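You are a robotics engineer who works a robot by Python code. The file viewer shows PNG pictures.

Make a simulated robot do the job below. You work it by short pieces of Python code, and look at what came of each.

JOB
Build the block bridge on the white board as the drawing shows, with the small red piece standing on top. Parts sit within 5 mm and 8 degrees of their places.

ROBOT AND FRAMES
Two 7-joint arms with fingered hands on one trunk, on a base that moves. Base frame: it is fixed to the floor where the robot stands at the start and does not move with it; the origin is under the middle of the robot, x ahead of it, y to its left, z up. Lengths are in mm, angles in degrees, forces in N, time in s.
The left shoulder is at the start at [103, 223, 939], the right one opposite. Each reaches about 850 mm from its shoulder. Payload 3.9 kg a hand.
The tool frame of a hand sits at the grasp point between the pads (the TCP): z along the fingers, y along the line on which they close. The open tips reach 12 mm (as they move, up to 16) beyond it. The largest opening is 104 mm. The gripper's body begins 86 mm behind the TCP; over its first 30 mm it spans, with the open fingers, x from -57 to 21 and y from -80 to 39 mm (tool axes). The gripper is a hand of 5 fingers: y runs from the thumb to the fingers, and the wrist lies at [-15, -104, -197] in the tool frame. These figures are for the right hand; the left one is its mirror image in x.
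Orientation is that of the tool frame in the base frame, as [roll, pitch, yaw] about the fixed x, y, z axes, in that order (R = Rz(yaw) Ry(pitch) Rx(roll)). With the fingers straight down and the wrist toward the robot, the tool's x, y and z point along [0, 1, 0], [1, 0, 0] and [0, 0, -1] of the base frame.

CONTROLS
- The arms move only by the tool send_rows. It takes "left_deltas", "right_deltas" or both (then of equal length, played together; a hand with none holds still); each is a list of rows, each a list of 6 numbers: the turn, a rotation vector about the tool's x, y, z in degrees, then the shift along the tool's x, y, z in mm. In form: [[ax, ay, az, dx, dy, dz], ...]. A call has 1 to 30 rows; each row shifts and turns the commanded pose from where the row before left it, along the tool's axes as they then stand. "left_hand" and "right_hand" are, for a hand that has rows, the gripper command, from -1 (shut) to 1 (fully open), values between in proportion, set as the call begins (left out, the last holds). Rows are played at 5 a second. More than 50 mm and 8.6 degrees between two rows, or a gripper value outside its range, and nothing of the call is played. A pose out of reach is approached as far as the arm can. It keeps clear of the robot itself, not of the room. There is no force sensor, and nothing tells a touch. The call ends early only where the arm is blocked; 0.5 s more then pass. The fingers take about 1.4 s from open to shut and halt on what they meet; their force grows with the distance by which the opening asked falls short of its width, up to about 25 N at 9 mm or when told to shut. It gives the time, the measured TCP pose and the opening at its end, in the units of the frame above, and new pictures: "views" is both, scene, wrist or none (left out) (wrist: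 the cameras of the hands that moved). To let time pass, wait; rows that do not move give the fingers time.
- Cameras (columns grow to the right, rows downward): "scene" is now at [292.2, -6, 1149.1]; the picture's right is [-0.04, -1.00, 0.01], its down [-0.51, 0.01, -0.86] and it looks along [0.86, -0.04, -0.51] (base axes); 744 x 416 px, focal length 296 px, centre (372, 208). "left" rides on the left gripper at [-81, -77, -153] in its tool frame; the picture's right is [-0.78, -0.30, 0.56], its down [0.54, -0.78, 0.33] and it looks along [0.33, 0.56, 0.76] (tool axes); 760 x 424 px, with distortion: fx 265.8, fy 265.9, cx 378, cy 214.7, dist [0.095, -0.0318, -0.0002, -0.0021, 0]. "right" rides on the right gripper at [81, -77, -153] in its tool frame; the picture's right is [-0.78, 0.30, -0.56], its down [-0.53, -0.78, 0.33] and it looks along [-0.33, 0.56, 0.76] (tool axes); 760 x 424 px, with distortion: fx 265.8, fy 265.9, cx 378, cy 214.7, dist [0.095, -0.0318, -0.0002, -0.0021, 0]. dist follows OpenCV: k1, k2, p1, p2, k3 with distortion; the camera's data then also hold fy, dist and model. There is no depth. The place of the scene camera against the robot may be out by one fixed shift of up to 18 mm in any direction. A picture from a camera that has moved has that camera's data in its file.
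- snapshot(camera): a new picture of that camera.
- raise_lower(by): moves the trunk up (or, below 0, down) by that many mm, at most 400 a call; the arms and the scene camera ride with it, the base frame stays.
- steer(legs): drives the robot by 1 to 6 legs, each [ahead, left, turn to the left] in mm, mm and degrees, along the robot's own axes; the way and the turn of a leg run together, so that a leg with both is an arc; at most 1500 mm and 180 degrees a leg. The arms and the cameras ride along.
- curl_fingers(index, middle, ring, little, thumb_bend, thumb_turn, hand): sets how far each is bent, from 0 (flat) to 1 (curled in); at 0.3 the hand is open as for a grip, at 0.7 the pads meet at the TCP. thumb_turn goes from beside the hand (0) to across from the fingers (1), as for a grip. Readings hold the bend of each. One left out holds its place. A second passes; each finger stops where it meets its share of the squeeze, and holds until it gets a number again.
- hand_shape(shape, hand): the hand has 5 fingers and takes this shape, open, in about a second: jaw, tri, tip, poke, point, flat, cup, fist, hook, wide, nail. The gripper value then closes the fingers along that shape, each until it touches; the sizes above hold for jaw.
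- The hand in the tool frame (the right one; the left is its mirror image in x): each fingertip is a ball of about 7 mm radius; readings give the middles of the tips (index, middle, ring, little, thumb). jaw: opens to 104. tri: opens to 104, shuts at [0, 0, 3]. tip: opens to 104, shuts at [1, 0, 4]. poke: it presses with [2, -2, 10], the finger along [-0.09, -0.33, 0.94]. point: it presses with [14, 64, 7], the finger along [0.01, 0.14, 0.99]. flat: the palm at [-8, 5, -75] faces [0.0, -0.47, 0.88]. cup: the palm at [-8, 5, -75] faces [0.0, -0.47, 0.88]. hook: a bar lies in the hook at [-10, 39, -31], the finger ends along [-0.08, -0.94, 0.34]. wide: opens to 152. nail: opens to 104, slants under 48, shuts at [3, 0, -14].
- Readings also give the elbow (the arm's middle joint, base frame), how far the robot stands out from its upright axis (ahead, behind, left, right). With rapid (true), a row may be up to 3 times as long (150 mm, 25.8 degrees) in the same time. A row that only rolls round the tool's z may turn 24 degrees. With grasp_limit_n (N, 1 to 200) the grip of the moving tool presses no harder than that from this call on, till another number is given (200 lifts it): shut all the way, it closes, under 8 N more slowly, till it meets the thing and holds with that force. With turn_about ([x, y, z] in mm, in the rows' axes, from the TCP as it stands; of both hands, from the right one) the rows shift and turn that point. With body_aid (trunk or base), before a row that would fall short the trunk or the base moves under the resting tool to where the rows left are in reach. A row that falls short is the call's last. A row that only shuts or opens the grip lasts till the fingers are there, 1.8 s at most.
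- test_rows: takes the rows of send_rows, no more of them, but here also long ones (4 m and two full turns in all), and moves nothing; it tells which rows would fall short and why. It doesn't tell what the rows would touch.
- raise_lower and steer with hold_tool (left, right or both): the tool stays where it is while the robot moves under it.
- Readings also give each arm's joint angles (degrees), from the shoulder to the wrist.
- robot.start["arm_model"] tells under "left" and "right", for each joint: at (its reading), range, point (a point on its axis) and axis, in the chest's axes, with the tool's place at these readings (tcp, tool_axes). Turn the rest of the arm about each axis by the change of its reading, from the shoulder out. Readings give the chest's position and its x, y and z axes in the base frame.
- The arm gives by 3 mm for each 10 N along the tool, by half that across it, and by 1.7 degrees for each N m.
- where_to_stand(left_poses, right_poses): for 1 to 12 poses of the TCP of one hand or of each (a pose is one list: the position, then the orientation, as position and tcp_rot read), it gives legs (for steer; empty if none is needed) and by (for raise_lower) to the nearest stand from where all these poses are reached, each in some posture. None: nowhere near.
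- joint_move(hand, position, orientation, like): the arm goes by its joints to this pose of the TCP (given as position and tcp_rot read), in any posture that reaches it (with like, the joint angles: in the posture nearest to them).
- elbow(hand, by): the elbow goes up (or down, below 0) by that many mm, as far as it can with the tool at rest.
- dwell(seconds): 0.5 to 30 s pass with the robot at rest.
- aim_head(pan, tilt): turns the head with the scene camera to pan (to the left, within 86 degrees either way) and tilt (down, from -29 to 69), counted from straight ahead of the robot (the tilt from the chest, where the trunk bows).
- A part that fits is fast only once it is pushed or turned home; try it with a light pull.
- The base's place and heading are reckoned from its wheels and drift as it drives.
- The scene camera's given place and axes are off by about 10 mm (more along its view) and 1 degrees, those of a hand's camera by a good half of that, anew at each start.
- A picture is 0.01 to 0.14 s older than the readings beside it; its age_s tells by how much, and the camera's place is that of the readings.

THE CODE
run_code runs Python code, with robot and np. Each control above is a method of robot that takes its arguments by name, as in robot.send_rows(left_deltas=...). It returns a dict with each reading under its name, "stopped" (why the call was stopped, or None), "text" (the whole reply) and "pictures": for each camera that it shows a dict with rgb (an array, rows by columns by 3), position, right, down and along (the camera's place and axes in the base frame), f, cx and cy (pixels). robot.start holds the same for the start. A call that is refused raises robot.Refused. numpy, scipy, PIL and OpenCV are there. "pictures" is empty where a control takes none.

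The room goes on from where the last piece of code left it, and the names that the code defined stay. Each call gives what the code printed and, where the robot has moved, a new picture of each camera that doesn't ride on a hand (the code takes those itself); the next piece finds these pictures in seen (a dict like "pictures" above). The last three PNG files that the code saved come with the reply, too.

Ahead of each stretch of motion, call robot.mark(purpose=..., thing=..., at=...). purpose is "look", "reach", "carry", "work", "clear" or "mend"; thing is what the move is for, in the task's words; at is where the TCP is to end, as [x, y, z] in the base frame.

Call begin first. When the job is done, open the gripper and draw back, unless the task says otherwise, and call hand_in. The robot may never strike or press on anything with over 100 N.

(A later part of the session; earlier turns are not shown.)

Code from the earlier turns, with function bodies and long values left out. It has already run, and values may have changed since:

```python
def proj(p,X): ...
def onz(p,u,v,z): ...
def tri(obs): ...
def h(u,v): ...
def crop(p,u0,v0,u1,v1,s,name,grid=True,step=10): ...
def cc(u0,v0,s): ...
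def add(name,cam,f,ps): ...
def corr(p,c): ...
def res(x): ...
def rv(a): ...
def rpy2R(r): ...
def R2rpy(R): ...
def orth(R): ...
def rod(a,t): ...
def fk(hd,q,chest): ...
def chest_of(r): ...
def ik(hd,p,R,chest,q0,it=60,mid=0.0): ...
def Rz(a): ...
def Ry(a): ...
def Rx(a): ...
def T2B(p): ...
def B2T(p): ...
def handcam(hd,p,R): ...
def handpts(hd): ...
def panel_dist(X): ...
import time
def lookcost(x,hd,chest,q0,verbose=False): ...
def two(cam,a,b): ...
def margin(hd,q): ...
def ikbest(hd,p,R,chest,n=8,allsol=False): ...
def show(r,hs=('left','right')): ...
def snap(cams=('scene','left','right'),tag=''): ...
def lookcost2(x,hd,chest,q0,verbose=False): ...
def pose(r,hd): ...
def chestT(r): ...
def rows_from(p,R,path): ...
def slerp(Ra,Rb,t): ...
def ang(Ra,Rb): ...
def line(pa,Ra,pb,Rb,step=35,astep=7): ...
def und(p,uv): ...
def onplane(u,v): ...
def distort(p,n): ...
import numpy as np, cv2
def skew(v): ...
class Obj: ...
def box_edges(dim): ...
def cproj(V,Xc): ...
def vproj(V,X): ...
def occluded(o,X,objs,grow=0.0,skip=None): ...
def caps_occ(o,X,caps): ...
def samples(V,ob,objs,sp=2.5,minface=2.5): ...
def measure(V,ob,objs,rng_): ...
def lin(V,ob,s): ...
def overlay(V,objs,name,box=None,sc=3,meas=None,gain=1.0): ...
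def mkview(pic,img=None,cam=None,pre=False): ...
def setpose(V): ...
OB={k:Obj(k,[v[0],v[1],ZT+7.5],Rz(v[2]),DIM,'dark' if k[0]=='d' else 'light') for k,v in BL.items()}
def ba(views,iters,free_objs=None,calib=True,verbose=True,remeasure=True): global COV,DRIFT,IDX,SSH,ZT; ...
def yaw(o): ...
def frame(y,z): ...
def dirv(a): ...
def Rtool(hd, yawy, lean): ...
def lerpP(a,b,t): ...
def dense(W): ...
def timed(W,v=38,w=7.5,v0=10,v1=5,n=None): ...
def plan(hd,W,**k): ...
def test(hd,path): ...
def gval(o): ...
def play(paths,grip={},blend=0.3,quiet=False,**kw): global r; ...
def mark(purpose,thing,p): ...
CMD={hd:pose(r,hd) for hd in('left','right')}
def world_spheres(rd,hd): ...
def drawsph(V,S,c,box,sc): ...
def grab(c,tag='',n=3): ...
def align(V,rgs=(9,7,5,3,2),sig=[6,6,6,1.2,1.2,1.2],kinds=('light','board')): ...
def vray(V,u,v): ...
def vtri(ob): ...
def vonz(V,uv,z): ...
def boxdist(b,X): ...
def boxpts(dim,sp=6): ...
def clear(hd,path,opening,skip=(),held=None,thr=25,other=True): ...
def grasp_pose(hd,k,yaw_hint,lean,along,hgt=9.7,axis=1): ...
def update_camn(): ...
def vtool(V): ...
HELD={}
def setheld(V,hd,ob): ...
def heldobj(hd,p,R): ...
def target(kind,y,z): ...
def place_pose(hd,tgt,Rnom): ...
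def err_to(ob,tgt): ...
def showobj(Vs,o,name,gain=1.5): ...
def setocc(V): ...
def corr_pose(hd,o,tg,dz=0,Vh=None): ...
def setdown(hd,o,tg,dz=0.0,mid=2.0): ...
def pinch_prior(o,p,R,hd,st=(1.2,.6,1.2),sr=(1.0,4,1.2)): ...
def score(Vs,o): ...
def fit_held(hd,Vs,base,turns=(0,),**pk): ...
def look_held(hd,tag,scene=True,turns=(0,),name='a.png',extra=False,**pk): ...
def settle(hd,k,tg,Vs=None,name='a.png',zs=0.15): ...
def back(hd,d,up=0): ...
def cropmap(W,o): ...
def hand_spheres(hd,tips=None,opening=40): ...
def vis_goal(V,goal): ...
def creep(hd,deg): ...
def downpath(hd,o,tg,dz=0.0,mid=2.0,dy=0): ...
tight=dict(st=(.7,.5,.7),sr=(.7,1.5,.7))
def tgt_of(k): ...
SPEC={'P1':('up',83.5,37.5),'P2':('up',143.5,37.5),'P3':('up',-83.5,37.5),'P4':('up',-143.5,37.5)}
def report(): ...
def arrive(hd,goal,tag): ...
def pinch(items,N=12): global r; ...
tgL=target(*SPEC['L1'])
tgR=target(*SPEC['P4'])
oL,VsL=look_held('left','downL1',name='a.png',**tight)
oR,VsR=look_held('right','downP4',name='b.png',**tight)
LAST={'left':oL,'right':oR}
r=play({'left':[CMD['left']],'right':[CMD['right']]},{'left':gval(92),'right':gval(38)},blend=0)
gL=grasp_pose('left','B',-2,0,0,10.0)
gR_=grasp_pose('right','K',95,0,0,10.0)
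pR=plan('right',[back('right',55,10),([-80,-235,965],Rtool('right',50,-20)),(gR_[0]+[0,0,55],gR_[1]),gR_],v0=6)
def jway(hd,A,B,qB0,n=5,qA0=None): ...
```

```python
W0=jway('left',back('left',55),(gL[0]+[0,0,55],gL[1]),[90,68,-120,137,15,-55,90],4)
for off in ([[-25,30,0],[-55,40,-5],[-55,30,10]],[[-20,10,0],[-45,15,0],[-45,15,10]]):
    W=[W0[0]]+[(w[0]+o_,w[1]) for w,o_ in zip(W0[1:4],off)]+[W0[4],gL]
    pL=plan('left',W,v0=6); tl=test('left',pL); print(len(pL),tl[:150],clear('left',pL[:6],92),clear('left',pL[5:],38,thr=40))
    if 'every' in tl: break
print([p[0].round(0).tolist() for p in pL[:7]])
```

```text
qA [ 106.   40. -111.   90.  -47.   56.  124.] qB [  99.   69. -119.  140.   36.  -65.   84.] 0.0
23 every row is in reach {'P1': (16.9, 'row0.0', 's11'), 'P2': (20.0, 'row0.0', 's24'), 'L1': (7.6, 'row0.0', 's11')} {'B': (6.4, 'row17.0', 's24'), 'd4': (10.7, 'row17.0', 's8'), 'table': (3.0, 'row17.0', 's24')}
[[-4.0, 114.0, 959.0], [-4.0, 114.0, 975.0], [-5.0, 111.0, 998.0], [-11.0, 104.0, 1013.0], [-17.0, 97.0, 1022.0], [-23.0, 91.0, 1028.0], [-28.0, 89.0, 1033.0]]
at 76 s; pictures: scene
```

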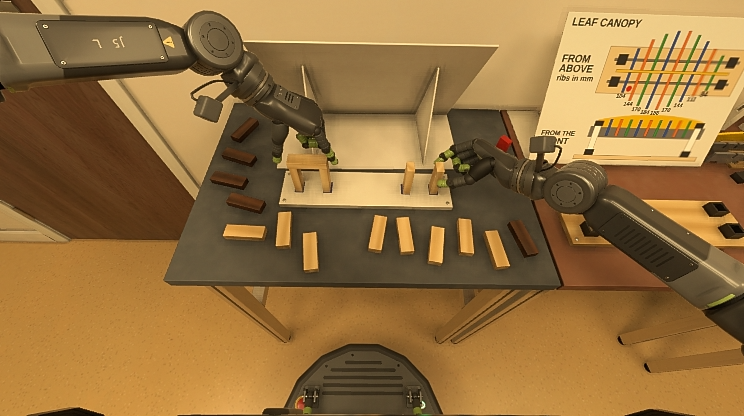

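```python
r=play({'left':pL[:3]},blend=0)
mark('reach','light blocks for the next steps',gL[0])
pL2=pL[3:]; print(test('left',pL2))
r=play({'left':pL2,'right':pR},{'left':gval(38)}); time.sleep(0.5)
VgL,eL=arrive('left',gL,'preB'); VgR,eR=arrive('right',gR_,'preK')
showobj([VgL],OB['B'],'a.png',1.4); showobj([VgR],OB['K'],'b.png',1.4)
```

```text
left rows 3 at [ -5.1 111.3 998.7] err [0.3 0.1 0.3] [ 0.2  0.1 -0. ] open 95.4 q [105, 42, -110, 92, -48, 53, 125] t 76.8
every row is in reach
left rows 20 at [-114.4  231.8  861.3] err [-1.  -0.4 -1.2] [ 0.2 -0.   0.1] open 39.6 q [92, 65, -125, 135, 23, -61, 92] t 82.4
right rows 22 at [-140.4 -252.6  862.4] err [ 0.4  0.3 -0.1] [ 0.4  0.1 -0.3] open 38.5 q [30, 66, -42, 112, 100, -70, -65] t 82.4
left vis err world [ 1.1  1.1 -1.8] tool [1.1 1.1 1.8] ang 0.3 tips [-0.1, 26.6, 3.8] [0.4, -27.1, 3.0]
right vis err world [-0.9 -0.2 -1. ] tool [ 0.9 -0.1  1. ] ang 0.5 tips [0.3, 25.7, 3.3] [0.3, -25.6, 2.7]
at 82 s; pictures: scene, a.png, b.png
```

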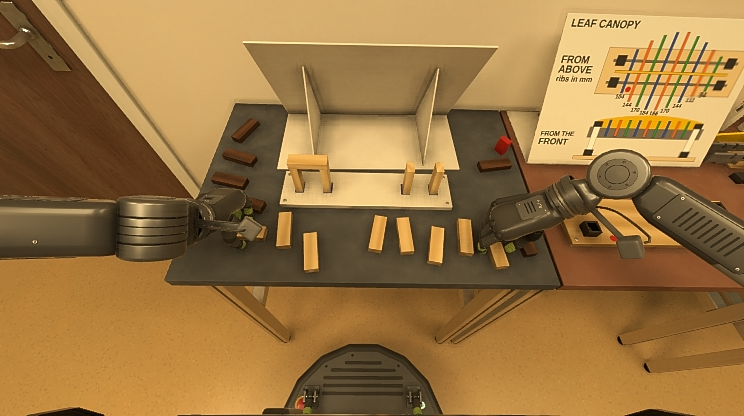

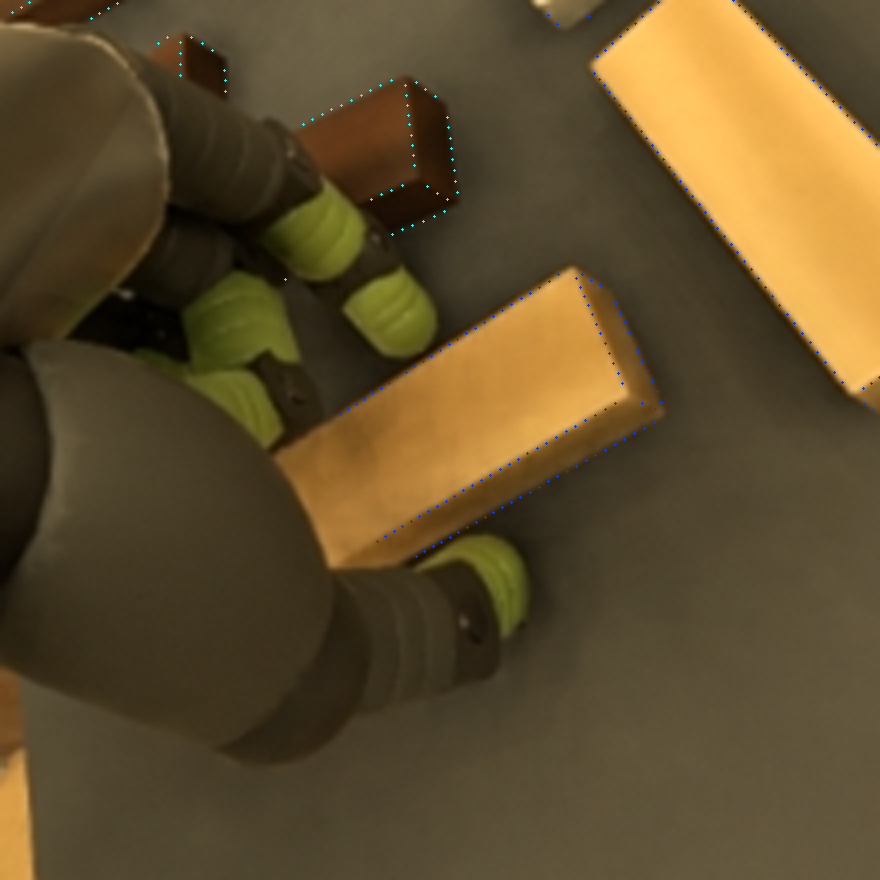

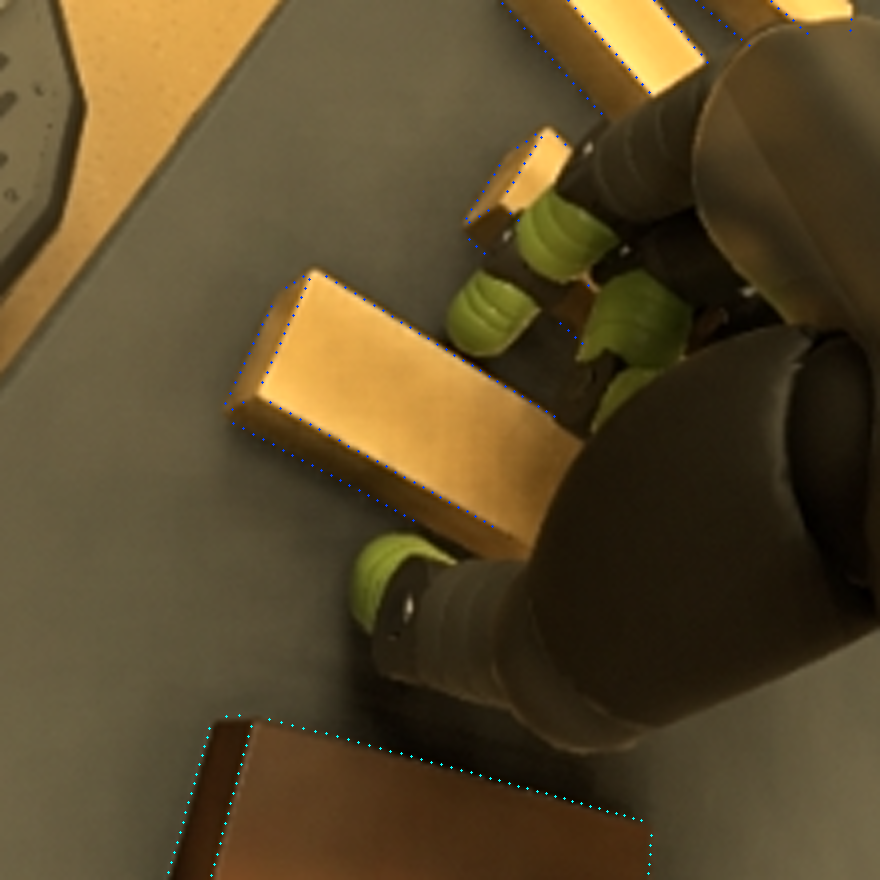

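```python
def pinch(items,N=12,lift={}):
    global r
    r=play({hd:[(CMD[hd][0]+[0,0,lift.get(hd,0)],CMD[hd][1])]*3 for hd in items},{hd:-1 for hd in items},blend=0,grasp_limit_n=N); time.sleep(0.4)
    for (hd,(k,V)) in items.items():
        setheld(V,hd,OB[k]); H=HELD[hd]; HELD[hd]=(H[0]-CMD[hd][1].T@[0,0,lift.get(hd,0)],*H[1:]); del OB[k]
    for (hd,(k,V)),nm in zip(items.items(),'ab'):
        look_held(hd,'grip'+k,scene=False,name=nm+'.png' if len(items)>1 else 'c.png',st=(1.2,1.2,1.2),sr=(1,2,2))
def clear2(pL,pR):
    n=max(len(pL),len(pR)); SL,SR=hand_spheres('left'),hand_spheres('right'); out=[]
    for i in range(n):
      for dl in(-1,0,1):
        a=pL[min(max(i+dl,0),len(pL)-1)]; b=pR[min(i,len(pR)-1)]
        out.append((np.linalg.norm((a[0]+SL[:,:3]@a[1].T)[:,None]-(b[0]+SR[:,:3]@b[1].T)[None],axis=2)-SL[:,3:4]-SR[None,:,3]).min())
    return round(min(out)),int(np.argmin(out)//3)
pinch({'left':('B',VgL),'right':('K',VgR)},lift={'left':1})
tgL=target(*SPEC['L2']); ppL=place_pose('left',tgL,Rtool('left',0,0))
p0,R0_=CMD['left']
pL=plan('left',[(p0+[10,0,135],R0_),(ppL[0]+[0,0,45],ppL[1]),(ppL[0]+[0,0,8],ppL[1])])
tl=test('left',pL); print(len(pL),tl,clear('left',pL,22,held=HELD['left']))
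```

```text
left rows 3 at [-113.8  231.8  863.3] err [-0.1 -0.3  0.2] [ 0.1 -0.   0.1] open 23.2 q [91, 66, -123, 135, 24, -62, 91] t 84.6
right rows 3 at [-140.6 -252.5  862.6] err [0.1 0.3 0.2] [ 0.2 -0.   0.2] open 18.2 q [30, 66, -42, 112, 100, -70, -65] t 84.6
in hand [-0.5  1.   5.5] change [0.7 2.6 0.4] [0.3 0.8 0.6] sd [0.4, 0.3, 0.7, 0.7, 0.6, 0.4] d [[-0.4, -0.1, -0.9]] n [78] score 69
in hand [-1.3 -0.5  5.2] change [-0.4 -0.   0.4] [ 0.7 -0.4  0.5] sd [0.3, 0.5, 0.9, 0.7, 0.7, 0.4] d [[-1.2, 0.9, -1.0]] n [66] score 61
14 every row is in reach {'held-D': (22.0, 'row0.0'), 'd4': (22.4, 'row0.0', 's9'), 'table': (13.9, 'row0.0', 's24'), 'held-table': (12.1, 'row0.0'), 'L1': (10.6, 'row13.0', 's24'), 'held-L1': (8.0, 'row13.0'), 'held-P1': (22.9, 'row13.0'), 'held-P2': (23.2, 'row13.0')}
at 85 s; pictures: scene, a.png, b.png
```

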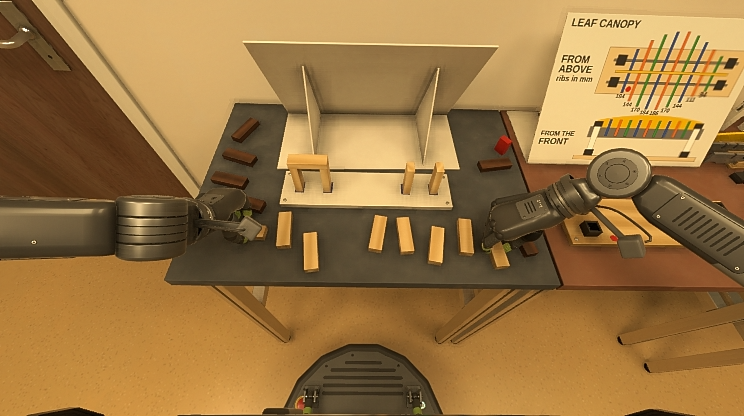

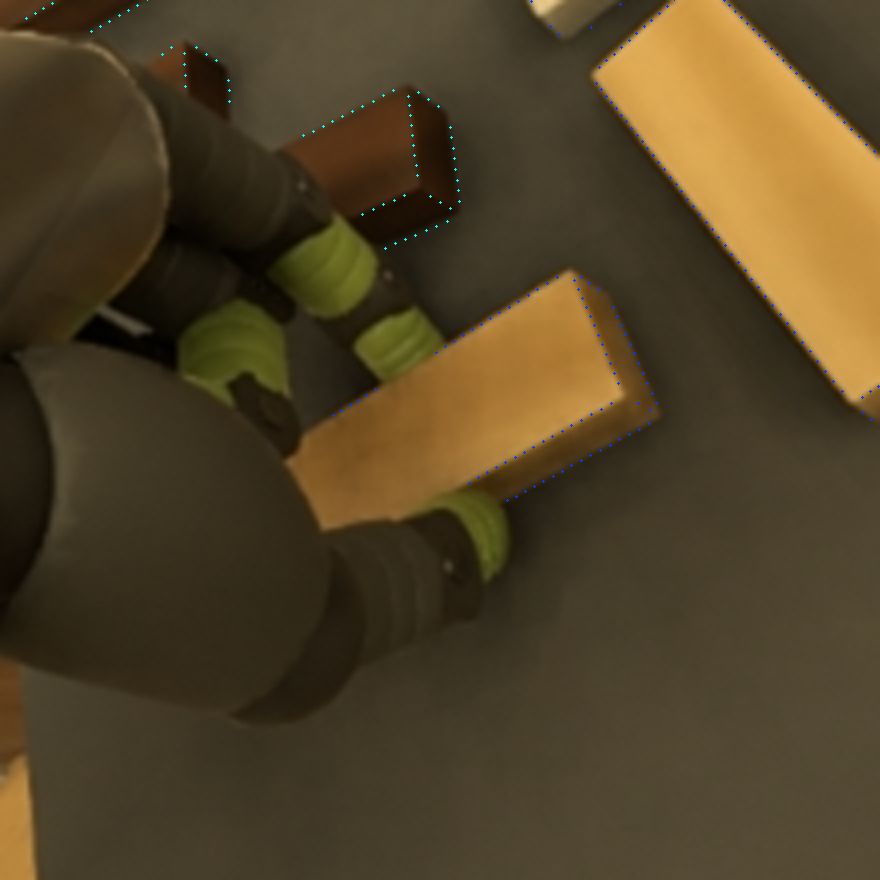

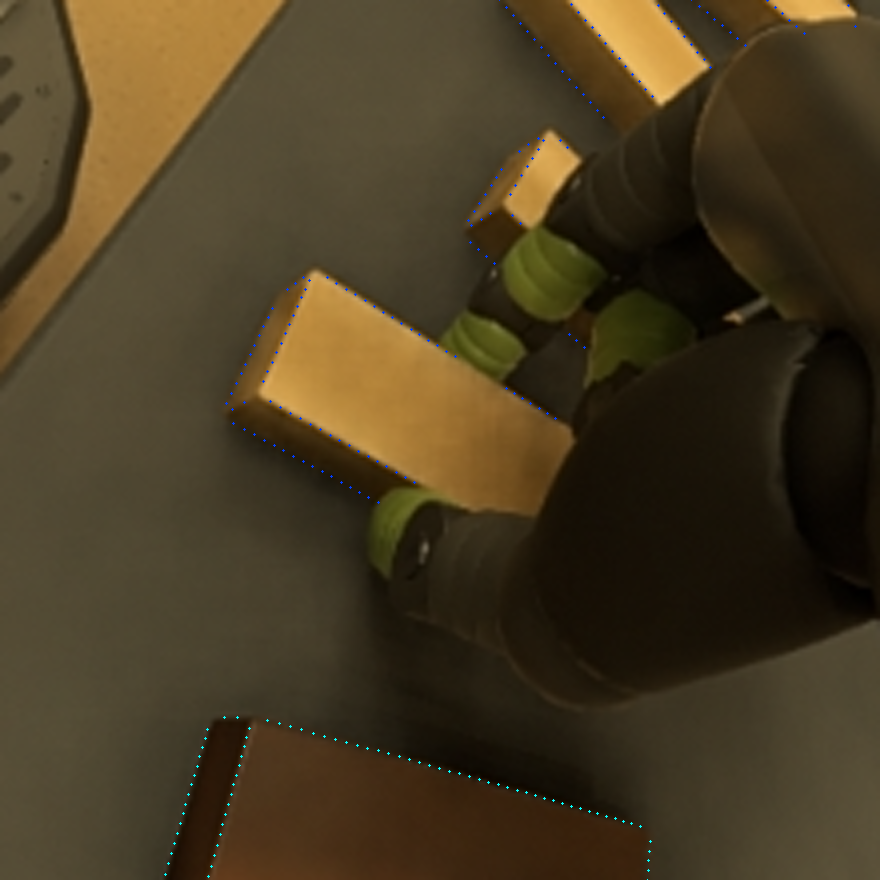

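```python
mark('carry','left second step',ppL[0])
r=play({'left':pL}); time.sleep(0.5)
oL,VsL=look_held('left','hoverL2',turns=(0,)); print('err',*err_to(oL,tgL))
```

```text
left rows 14 at [ -4.1  93.8 972. ] err [-0.1  1.6 -0.1] [-0.  -0.1  0.1] open 23.3 q [104, 35, -110, 117, 55, -71, 92] t 88.5
in hand [-0.5  1.4  5.6] change [-0.1  0.3  0.1] [-0.6 -0.6 -0. ] sd [0.3, 0.2, 0.5, 0.6, 0.5, 0.4] d [[0.7, 0.1, -0.4], [-0.0, 0.4, -0.4]] n [78, 50] score 99
err [2.5 1.3 6.8] [-0.7 -0.5  0.2]
at 89 s; pictures: scene, a.png
```

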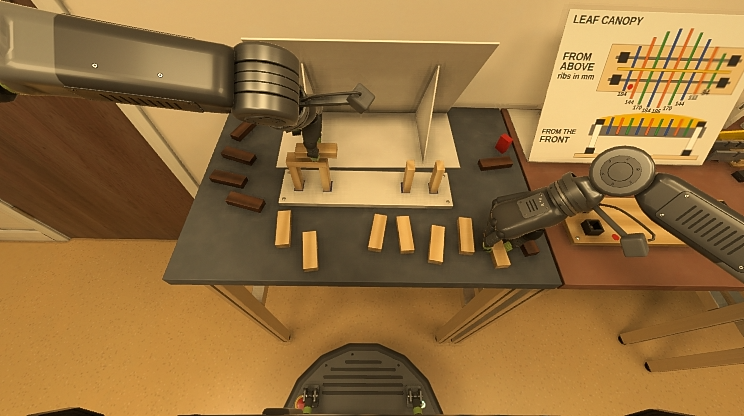

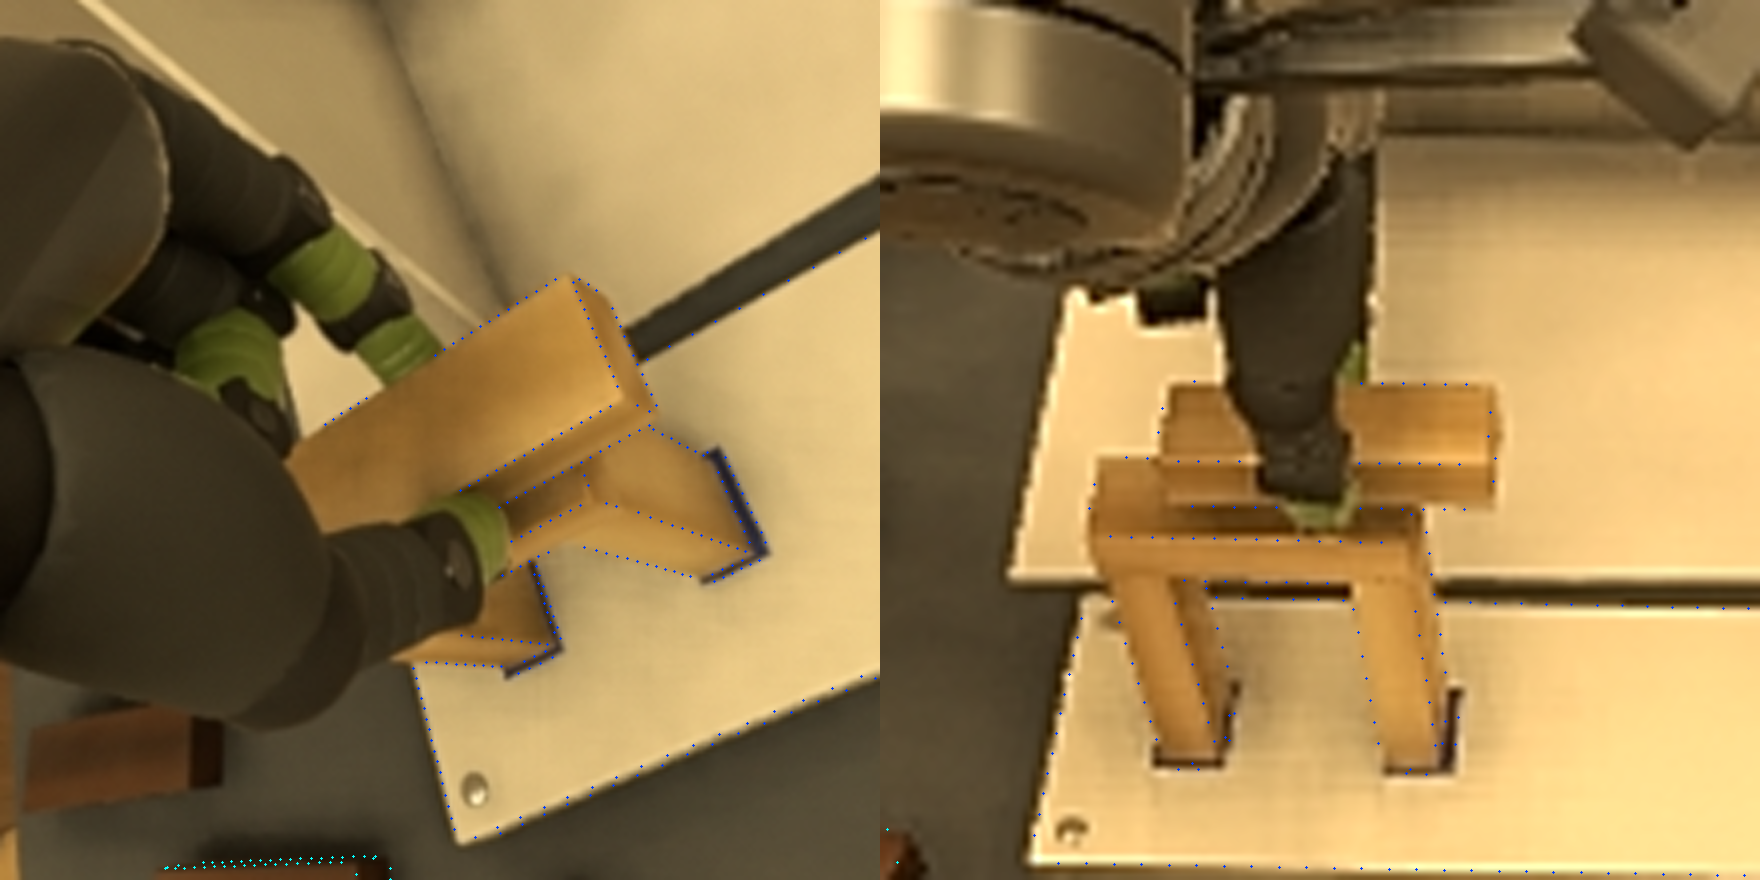

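```python
def finish(hd,k,o,dz=0.0,dy=0.0,dx=0.0,op=38,thing='',tol=(1.6,1.6,0.7),auto=True):
    global r
    tg=target(*SPEC[k]); t2=(tg[0]+OB['board'].R@[dx,dy,0],tg[1])
    r=play({hd:downpath(hd,o,t2,dz)},blend=0); time.sleep(0.6)
    o,Vs=look_held(hd,'down'+k,name='a.png',**tight); e,er=err_to(o,t2); print('down err',e,er); LAST[hd]=o
    if auto and abs(e[0])<tol[0] and abs(e[1])<tol[1] and abs(e[2]-dz)<tol[2] and np.abs(er).max()<1.5: letgo(hd,k,op,thing); return True
    return False
def letgo(hd,k,op=38,thing=''):
    global r
    mark('clear',thing,CMD[hd][0]); r=play({hd:[CMD[hd]]},{hd:gval(op)},blend=0); time.sleep(0.5)
    return settle(hd,k,target(*SPEC[k]),name='b.png')
finish('left','L2',oL,dx=-0.3,op=37,thing='left second step')
```

```text
left rows 3 at [ -6.   89.8 965.1] err [ 0.8 -1.5 -0.1] [-0.1  0.1 -0.2] open 23.3 q [104, 34, -110, 117, 55, -71, 92] t 89.4
in hand [-0.5  1.4  5.8] change [0.  0.1 0.2] [ 0.1 -0.   0.1] sd [0.3, 0.2, 0.4, 0.6, 0.5, 0.4] d [[0.8, 0.0, -1.0], [0.1, 0.4, -0.3]] n [63, 37] score 77
down err [-0.4 -0.2  0.2] [-0.2  0.1 -0.3]
left rows 1 at [ -6.   89.7 965.2] err [ 0.7 -1.6 -0. ] [-0.2 -0.  -0.2] open 37.3 q [104, 34, -110, 117, 55, -71, 92] t 91.0
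L2 placed err [-1.2 -0.6 -0. ] [ 0.  -0.1  0.3] sd [0.1, 0.1, 0.1, 0.2, 0.2, 0.3] score 93 of [81, 35]
at 91 s; pictures: scene, a.png, b.png
```

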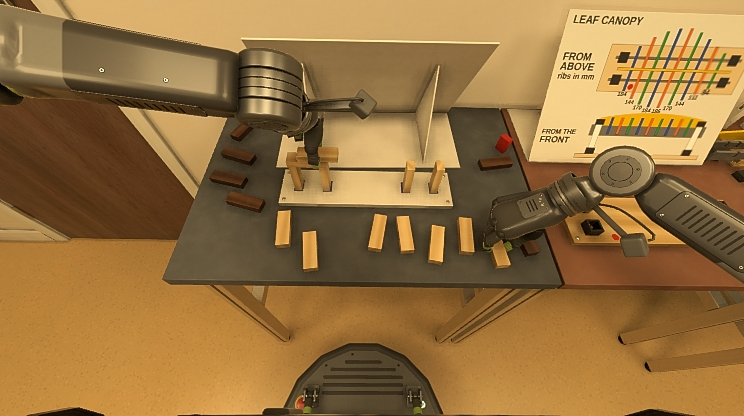

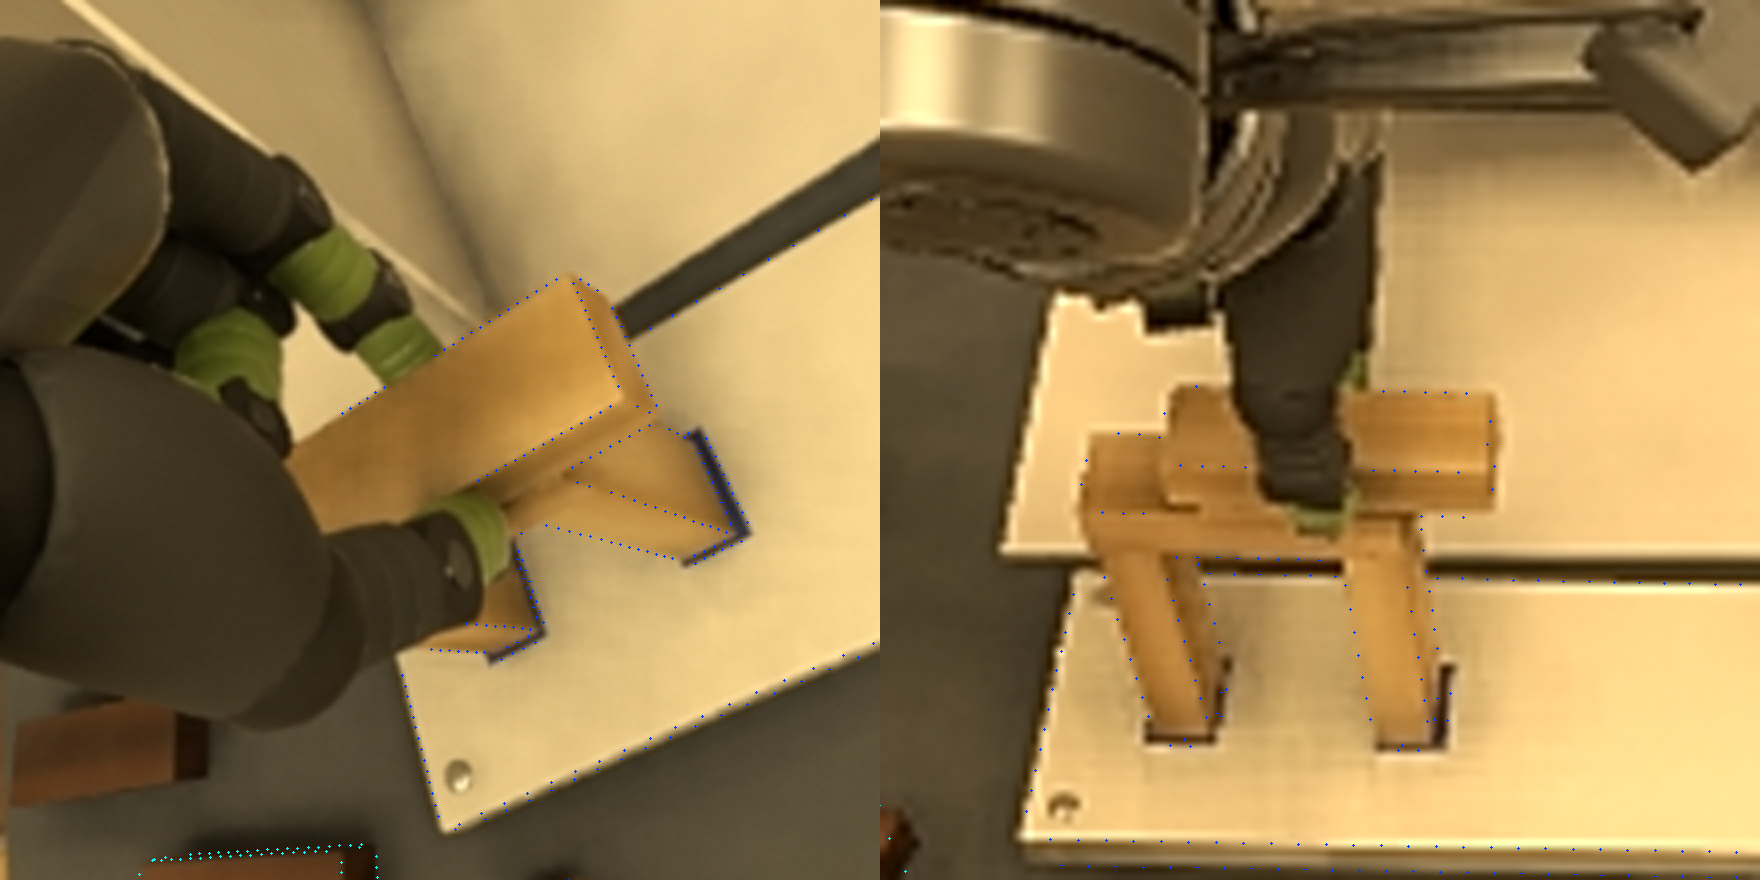

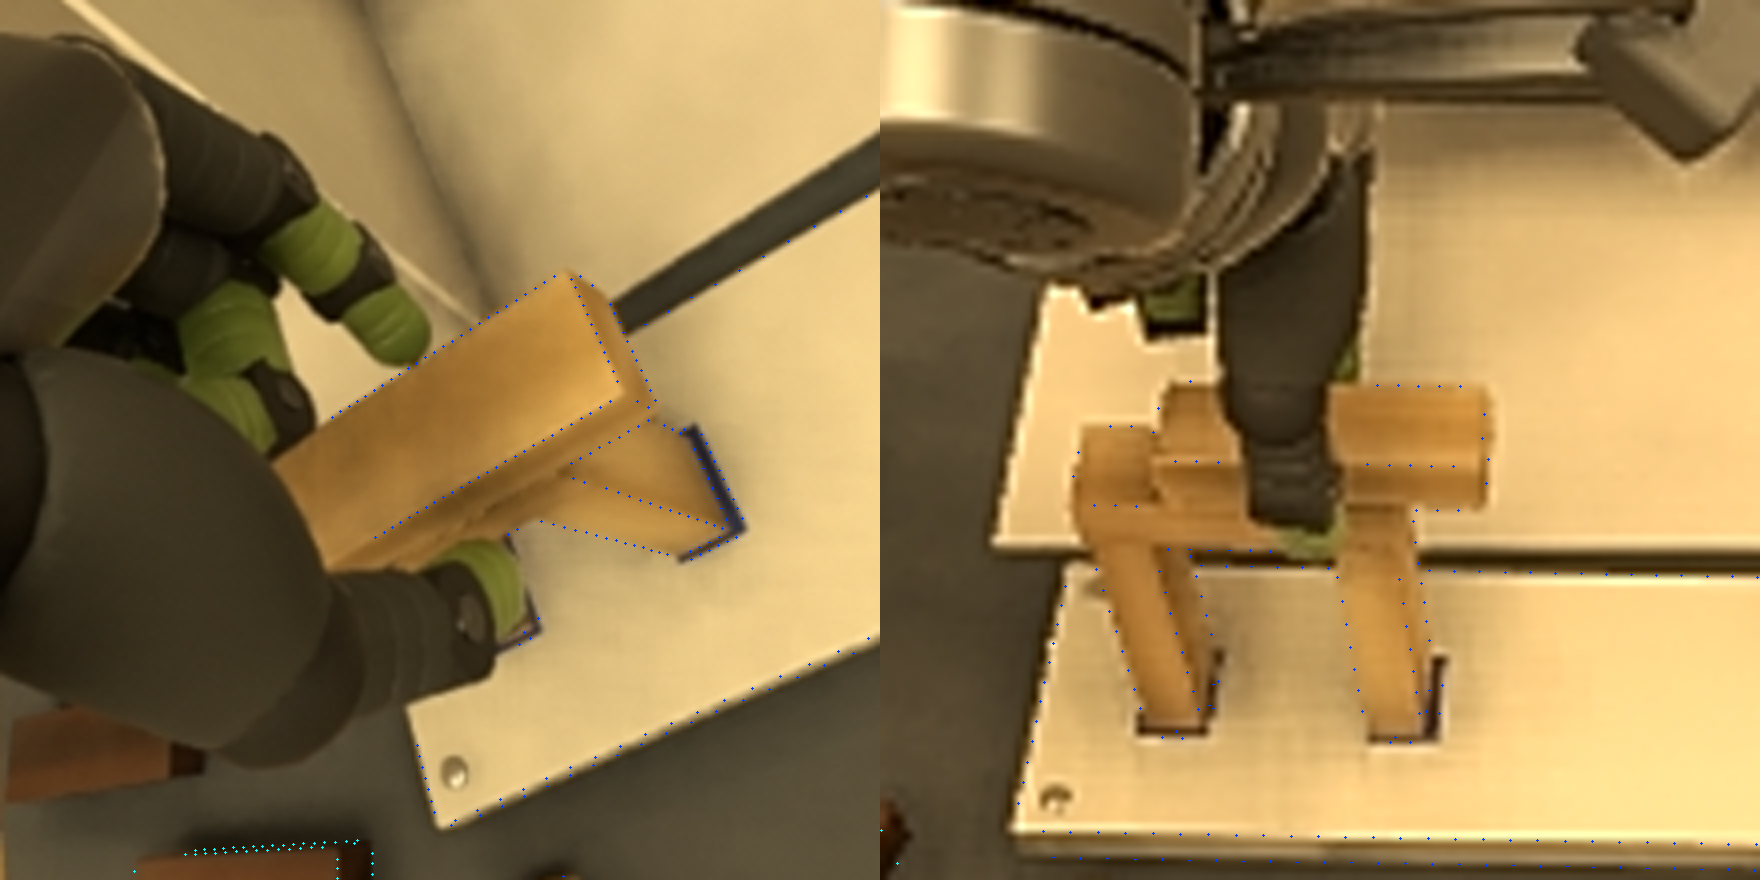

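```python
def carry_flat(hd,k,via=None,up=130,yaw=0,lean=0,hov=8):
    tg=target(*SPEC[k]); pp=place_pose(hd,tg,Rtool(hd,yaw,lean)); p0,R0_=CMD[hd]
    zc=pp[0][2]+45
    W=[(p0+[0,0,50],R0_),(np.r_[(p0[:2]+pp[0][:2])/2+[-15,0],zc],slerp(R0_,pp[1],.55)),(pp[0]+[0,0,42],pp[1]),(pp[0]+[0,0,hov],pp[1])] if via is None else via(pp)
    return pp,plan(hd,W,w=8)
def reach_from_top(hd,g,up=45,mid=None):
    p0,R0_=CMD[hd]; b=back(hd,up)
    m=(np.r_[(p0[:2]+g[0][:2])/2+[-20,0],b[0][2]],slerp(R0_,g[1],.5)) if mid is None else mid
    return plan(hd,[b,m,(g[0]+[0,0,55],g[1]),g],v0=6,w=8)
gL=grasp_pose('left','D',-84,0,-4,10.8)
pL=reach_from_top('left',gL); ppR,pR=carry_flat('right','R1')
tl,tr=test('left',pL),test('right',pR)
print(len(pL),tl,clear('left',pL,37,other=False)); print(len(pR),tr,clear('right',pR,22,held=HELD['right'],other=False)); print(clear2(pL,pR))
```

```text
18 every row is in reach {'L1': (14.3, 'row0.0', 's11'), 'L2': (4.0, 'row0.0', 's11'), 'D': (5.9, 'row16.3', 's24'), 'E': (12.0, 'row17.0', 's9'), 'table': (3.8, 'row17.0', 's24')}
19 every row is in reach {'J': (18.5, 'row0.0', 's10'), 'd6': (22.6, 'row0.0', 's22'), 'table': (13.5, 'row0.0', 's24'), 'held-table': (11.9, 'row0.0'), 'held-P3': (8.0, 'row18.0'), 'held-P4': (8.0, 'row18.0'), 'P3': (18.7, 'row18.0', 's24'), 'P4': (20.7, 'row18.0', 's24')}
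(204, 16)
at 91 s; pictures: scene
```

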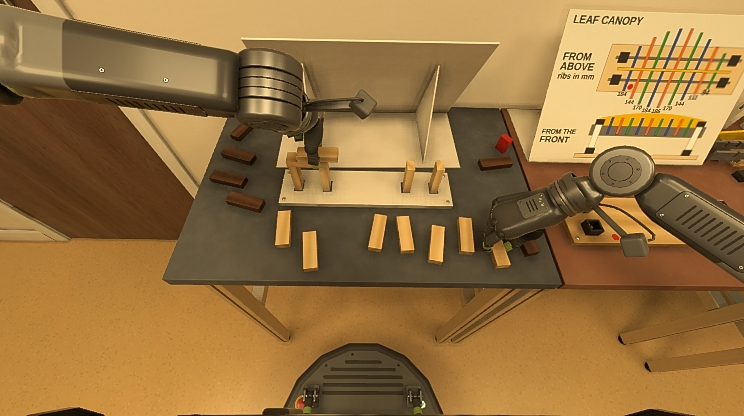

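```python
mark('carry','right first step',ppR[0])
r=play({'left':pL,'right':pR}); time.sleep(0.5)
VgL,eL=arrive('left',gL,'preD')
oR,VsR=look_held('right','hoverR1',name='c.png'); e=err_to(oR,target(*SPEC['R1'])); print('err',*e)
if np.abs(e[0][:2]).max()<5 and 4<e[0][2]<11 and np.abs(e[1]).max()<3: finish('right','R1',oR,dx=0.0,op=38,thing='right first step')
```

```text
left rows 18 at [-101.2  157.9  864.3] err [ 1.  -0.3  1. ] [-0.   0.1  0.1] open 37.4 q [91, 58, -115, 113, 106, -36, -43] t 95.9
right rows 19 at [  -3.9 -113.3  956.4] err [-1.7  0.8 -0.5] [0.  0.1 0. ] open 18.2 q [54, 32, -54, 118, 32, -98, 60] t 95.9
left vis err world [ 0.8  0.  -0.2] tool [0.8 0.1 0.2] ang 0.1 tips [0.2, 25.0, 4.0] [0.2, -26.5, 3.5]
in hand [-1.2 -0.4  5.6] change [0.  0.1 0.4] [-0.9  0.4  0. ] sd [0.3, 0.2, 0.5, 0.7, 0.5, 0.4] d [[-0.1, 0.3, -0.4], [0.1, 0.3, -0.0]] n [76, 43] score 92
err [0.8 0.9 6.5] [ 0.3 -0.8  0.1]
right rows 3 at [  -3.2 -115.2  950. ] err [ 0.3 -0.5 -0.2] [-0.2 -0.1  0.2] open 18.2 q [54, 32, -55, 118, 31, -98, 60] t 96.8
in hand [-1.3 -0.3  5.6] change [-0.  0.  0.] [-0.2 -0.1 -0. ] sd [0.3, 0.2, 0.4, 0.7, 0.5, 0.4] d [[-0.2, 1.2, -0.9], [0.2, 0.3, 0.0]] n [60, 35] score 77
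down err [-0.5 -0.6  0.2] [-0.3 -0.4  0.1]
right rows 1 at [  -3.  -115.3  949.9] err [ 0.5 -0.5 -0.3] [-0.2 -0.1  0.2] open 36.9 q [54, 32, -55, 118, 31, -98, 60] t 98.5
R1 placed err [-0.5 -0.4  0. ] [ 0.  -0.1  0.2] sd [0.1, 0.2, 0.1, 0.2, 0.2, 0.3] score 83 of [75, 32]
at 99 s; pictures: scene, c.png, a.png, b.png
```

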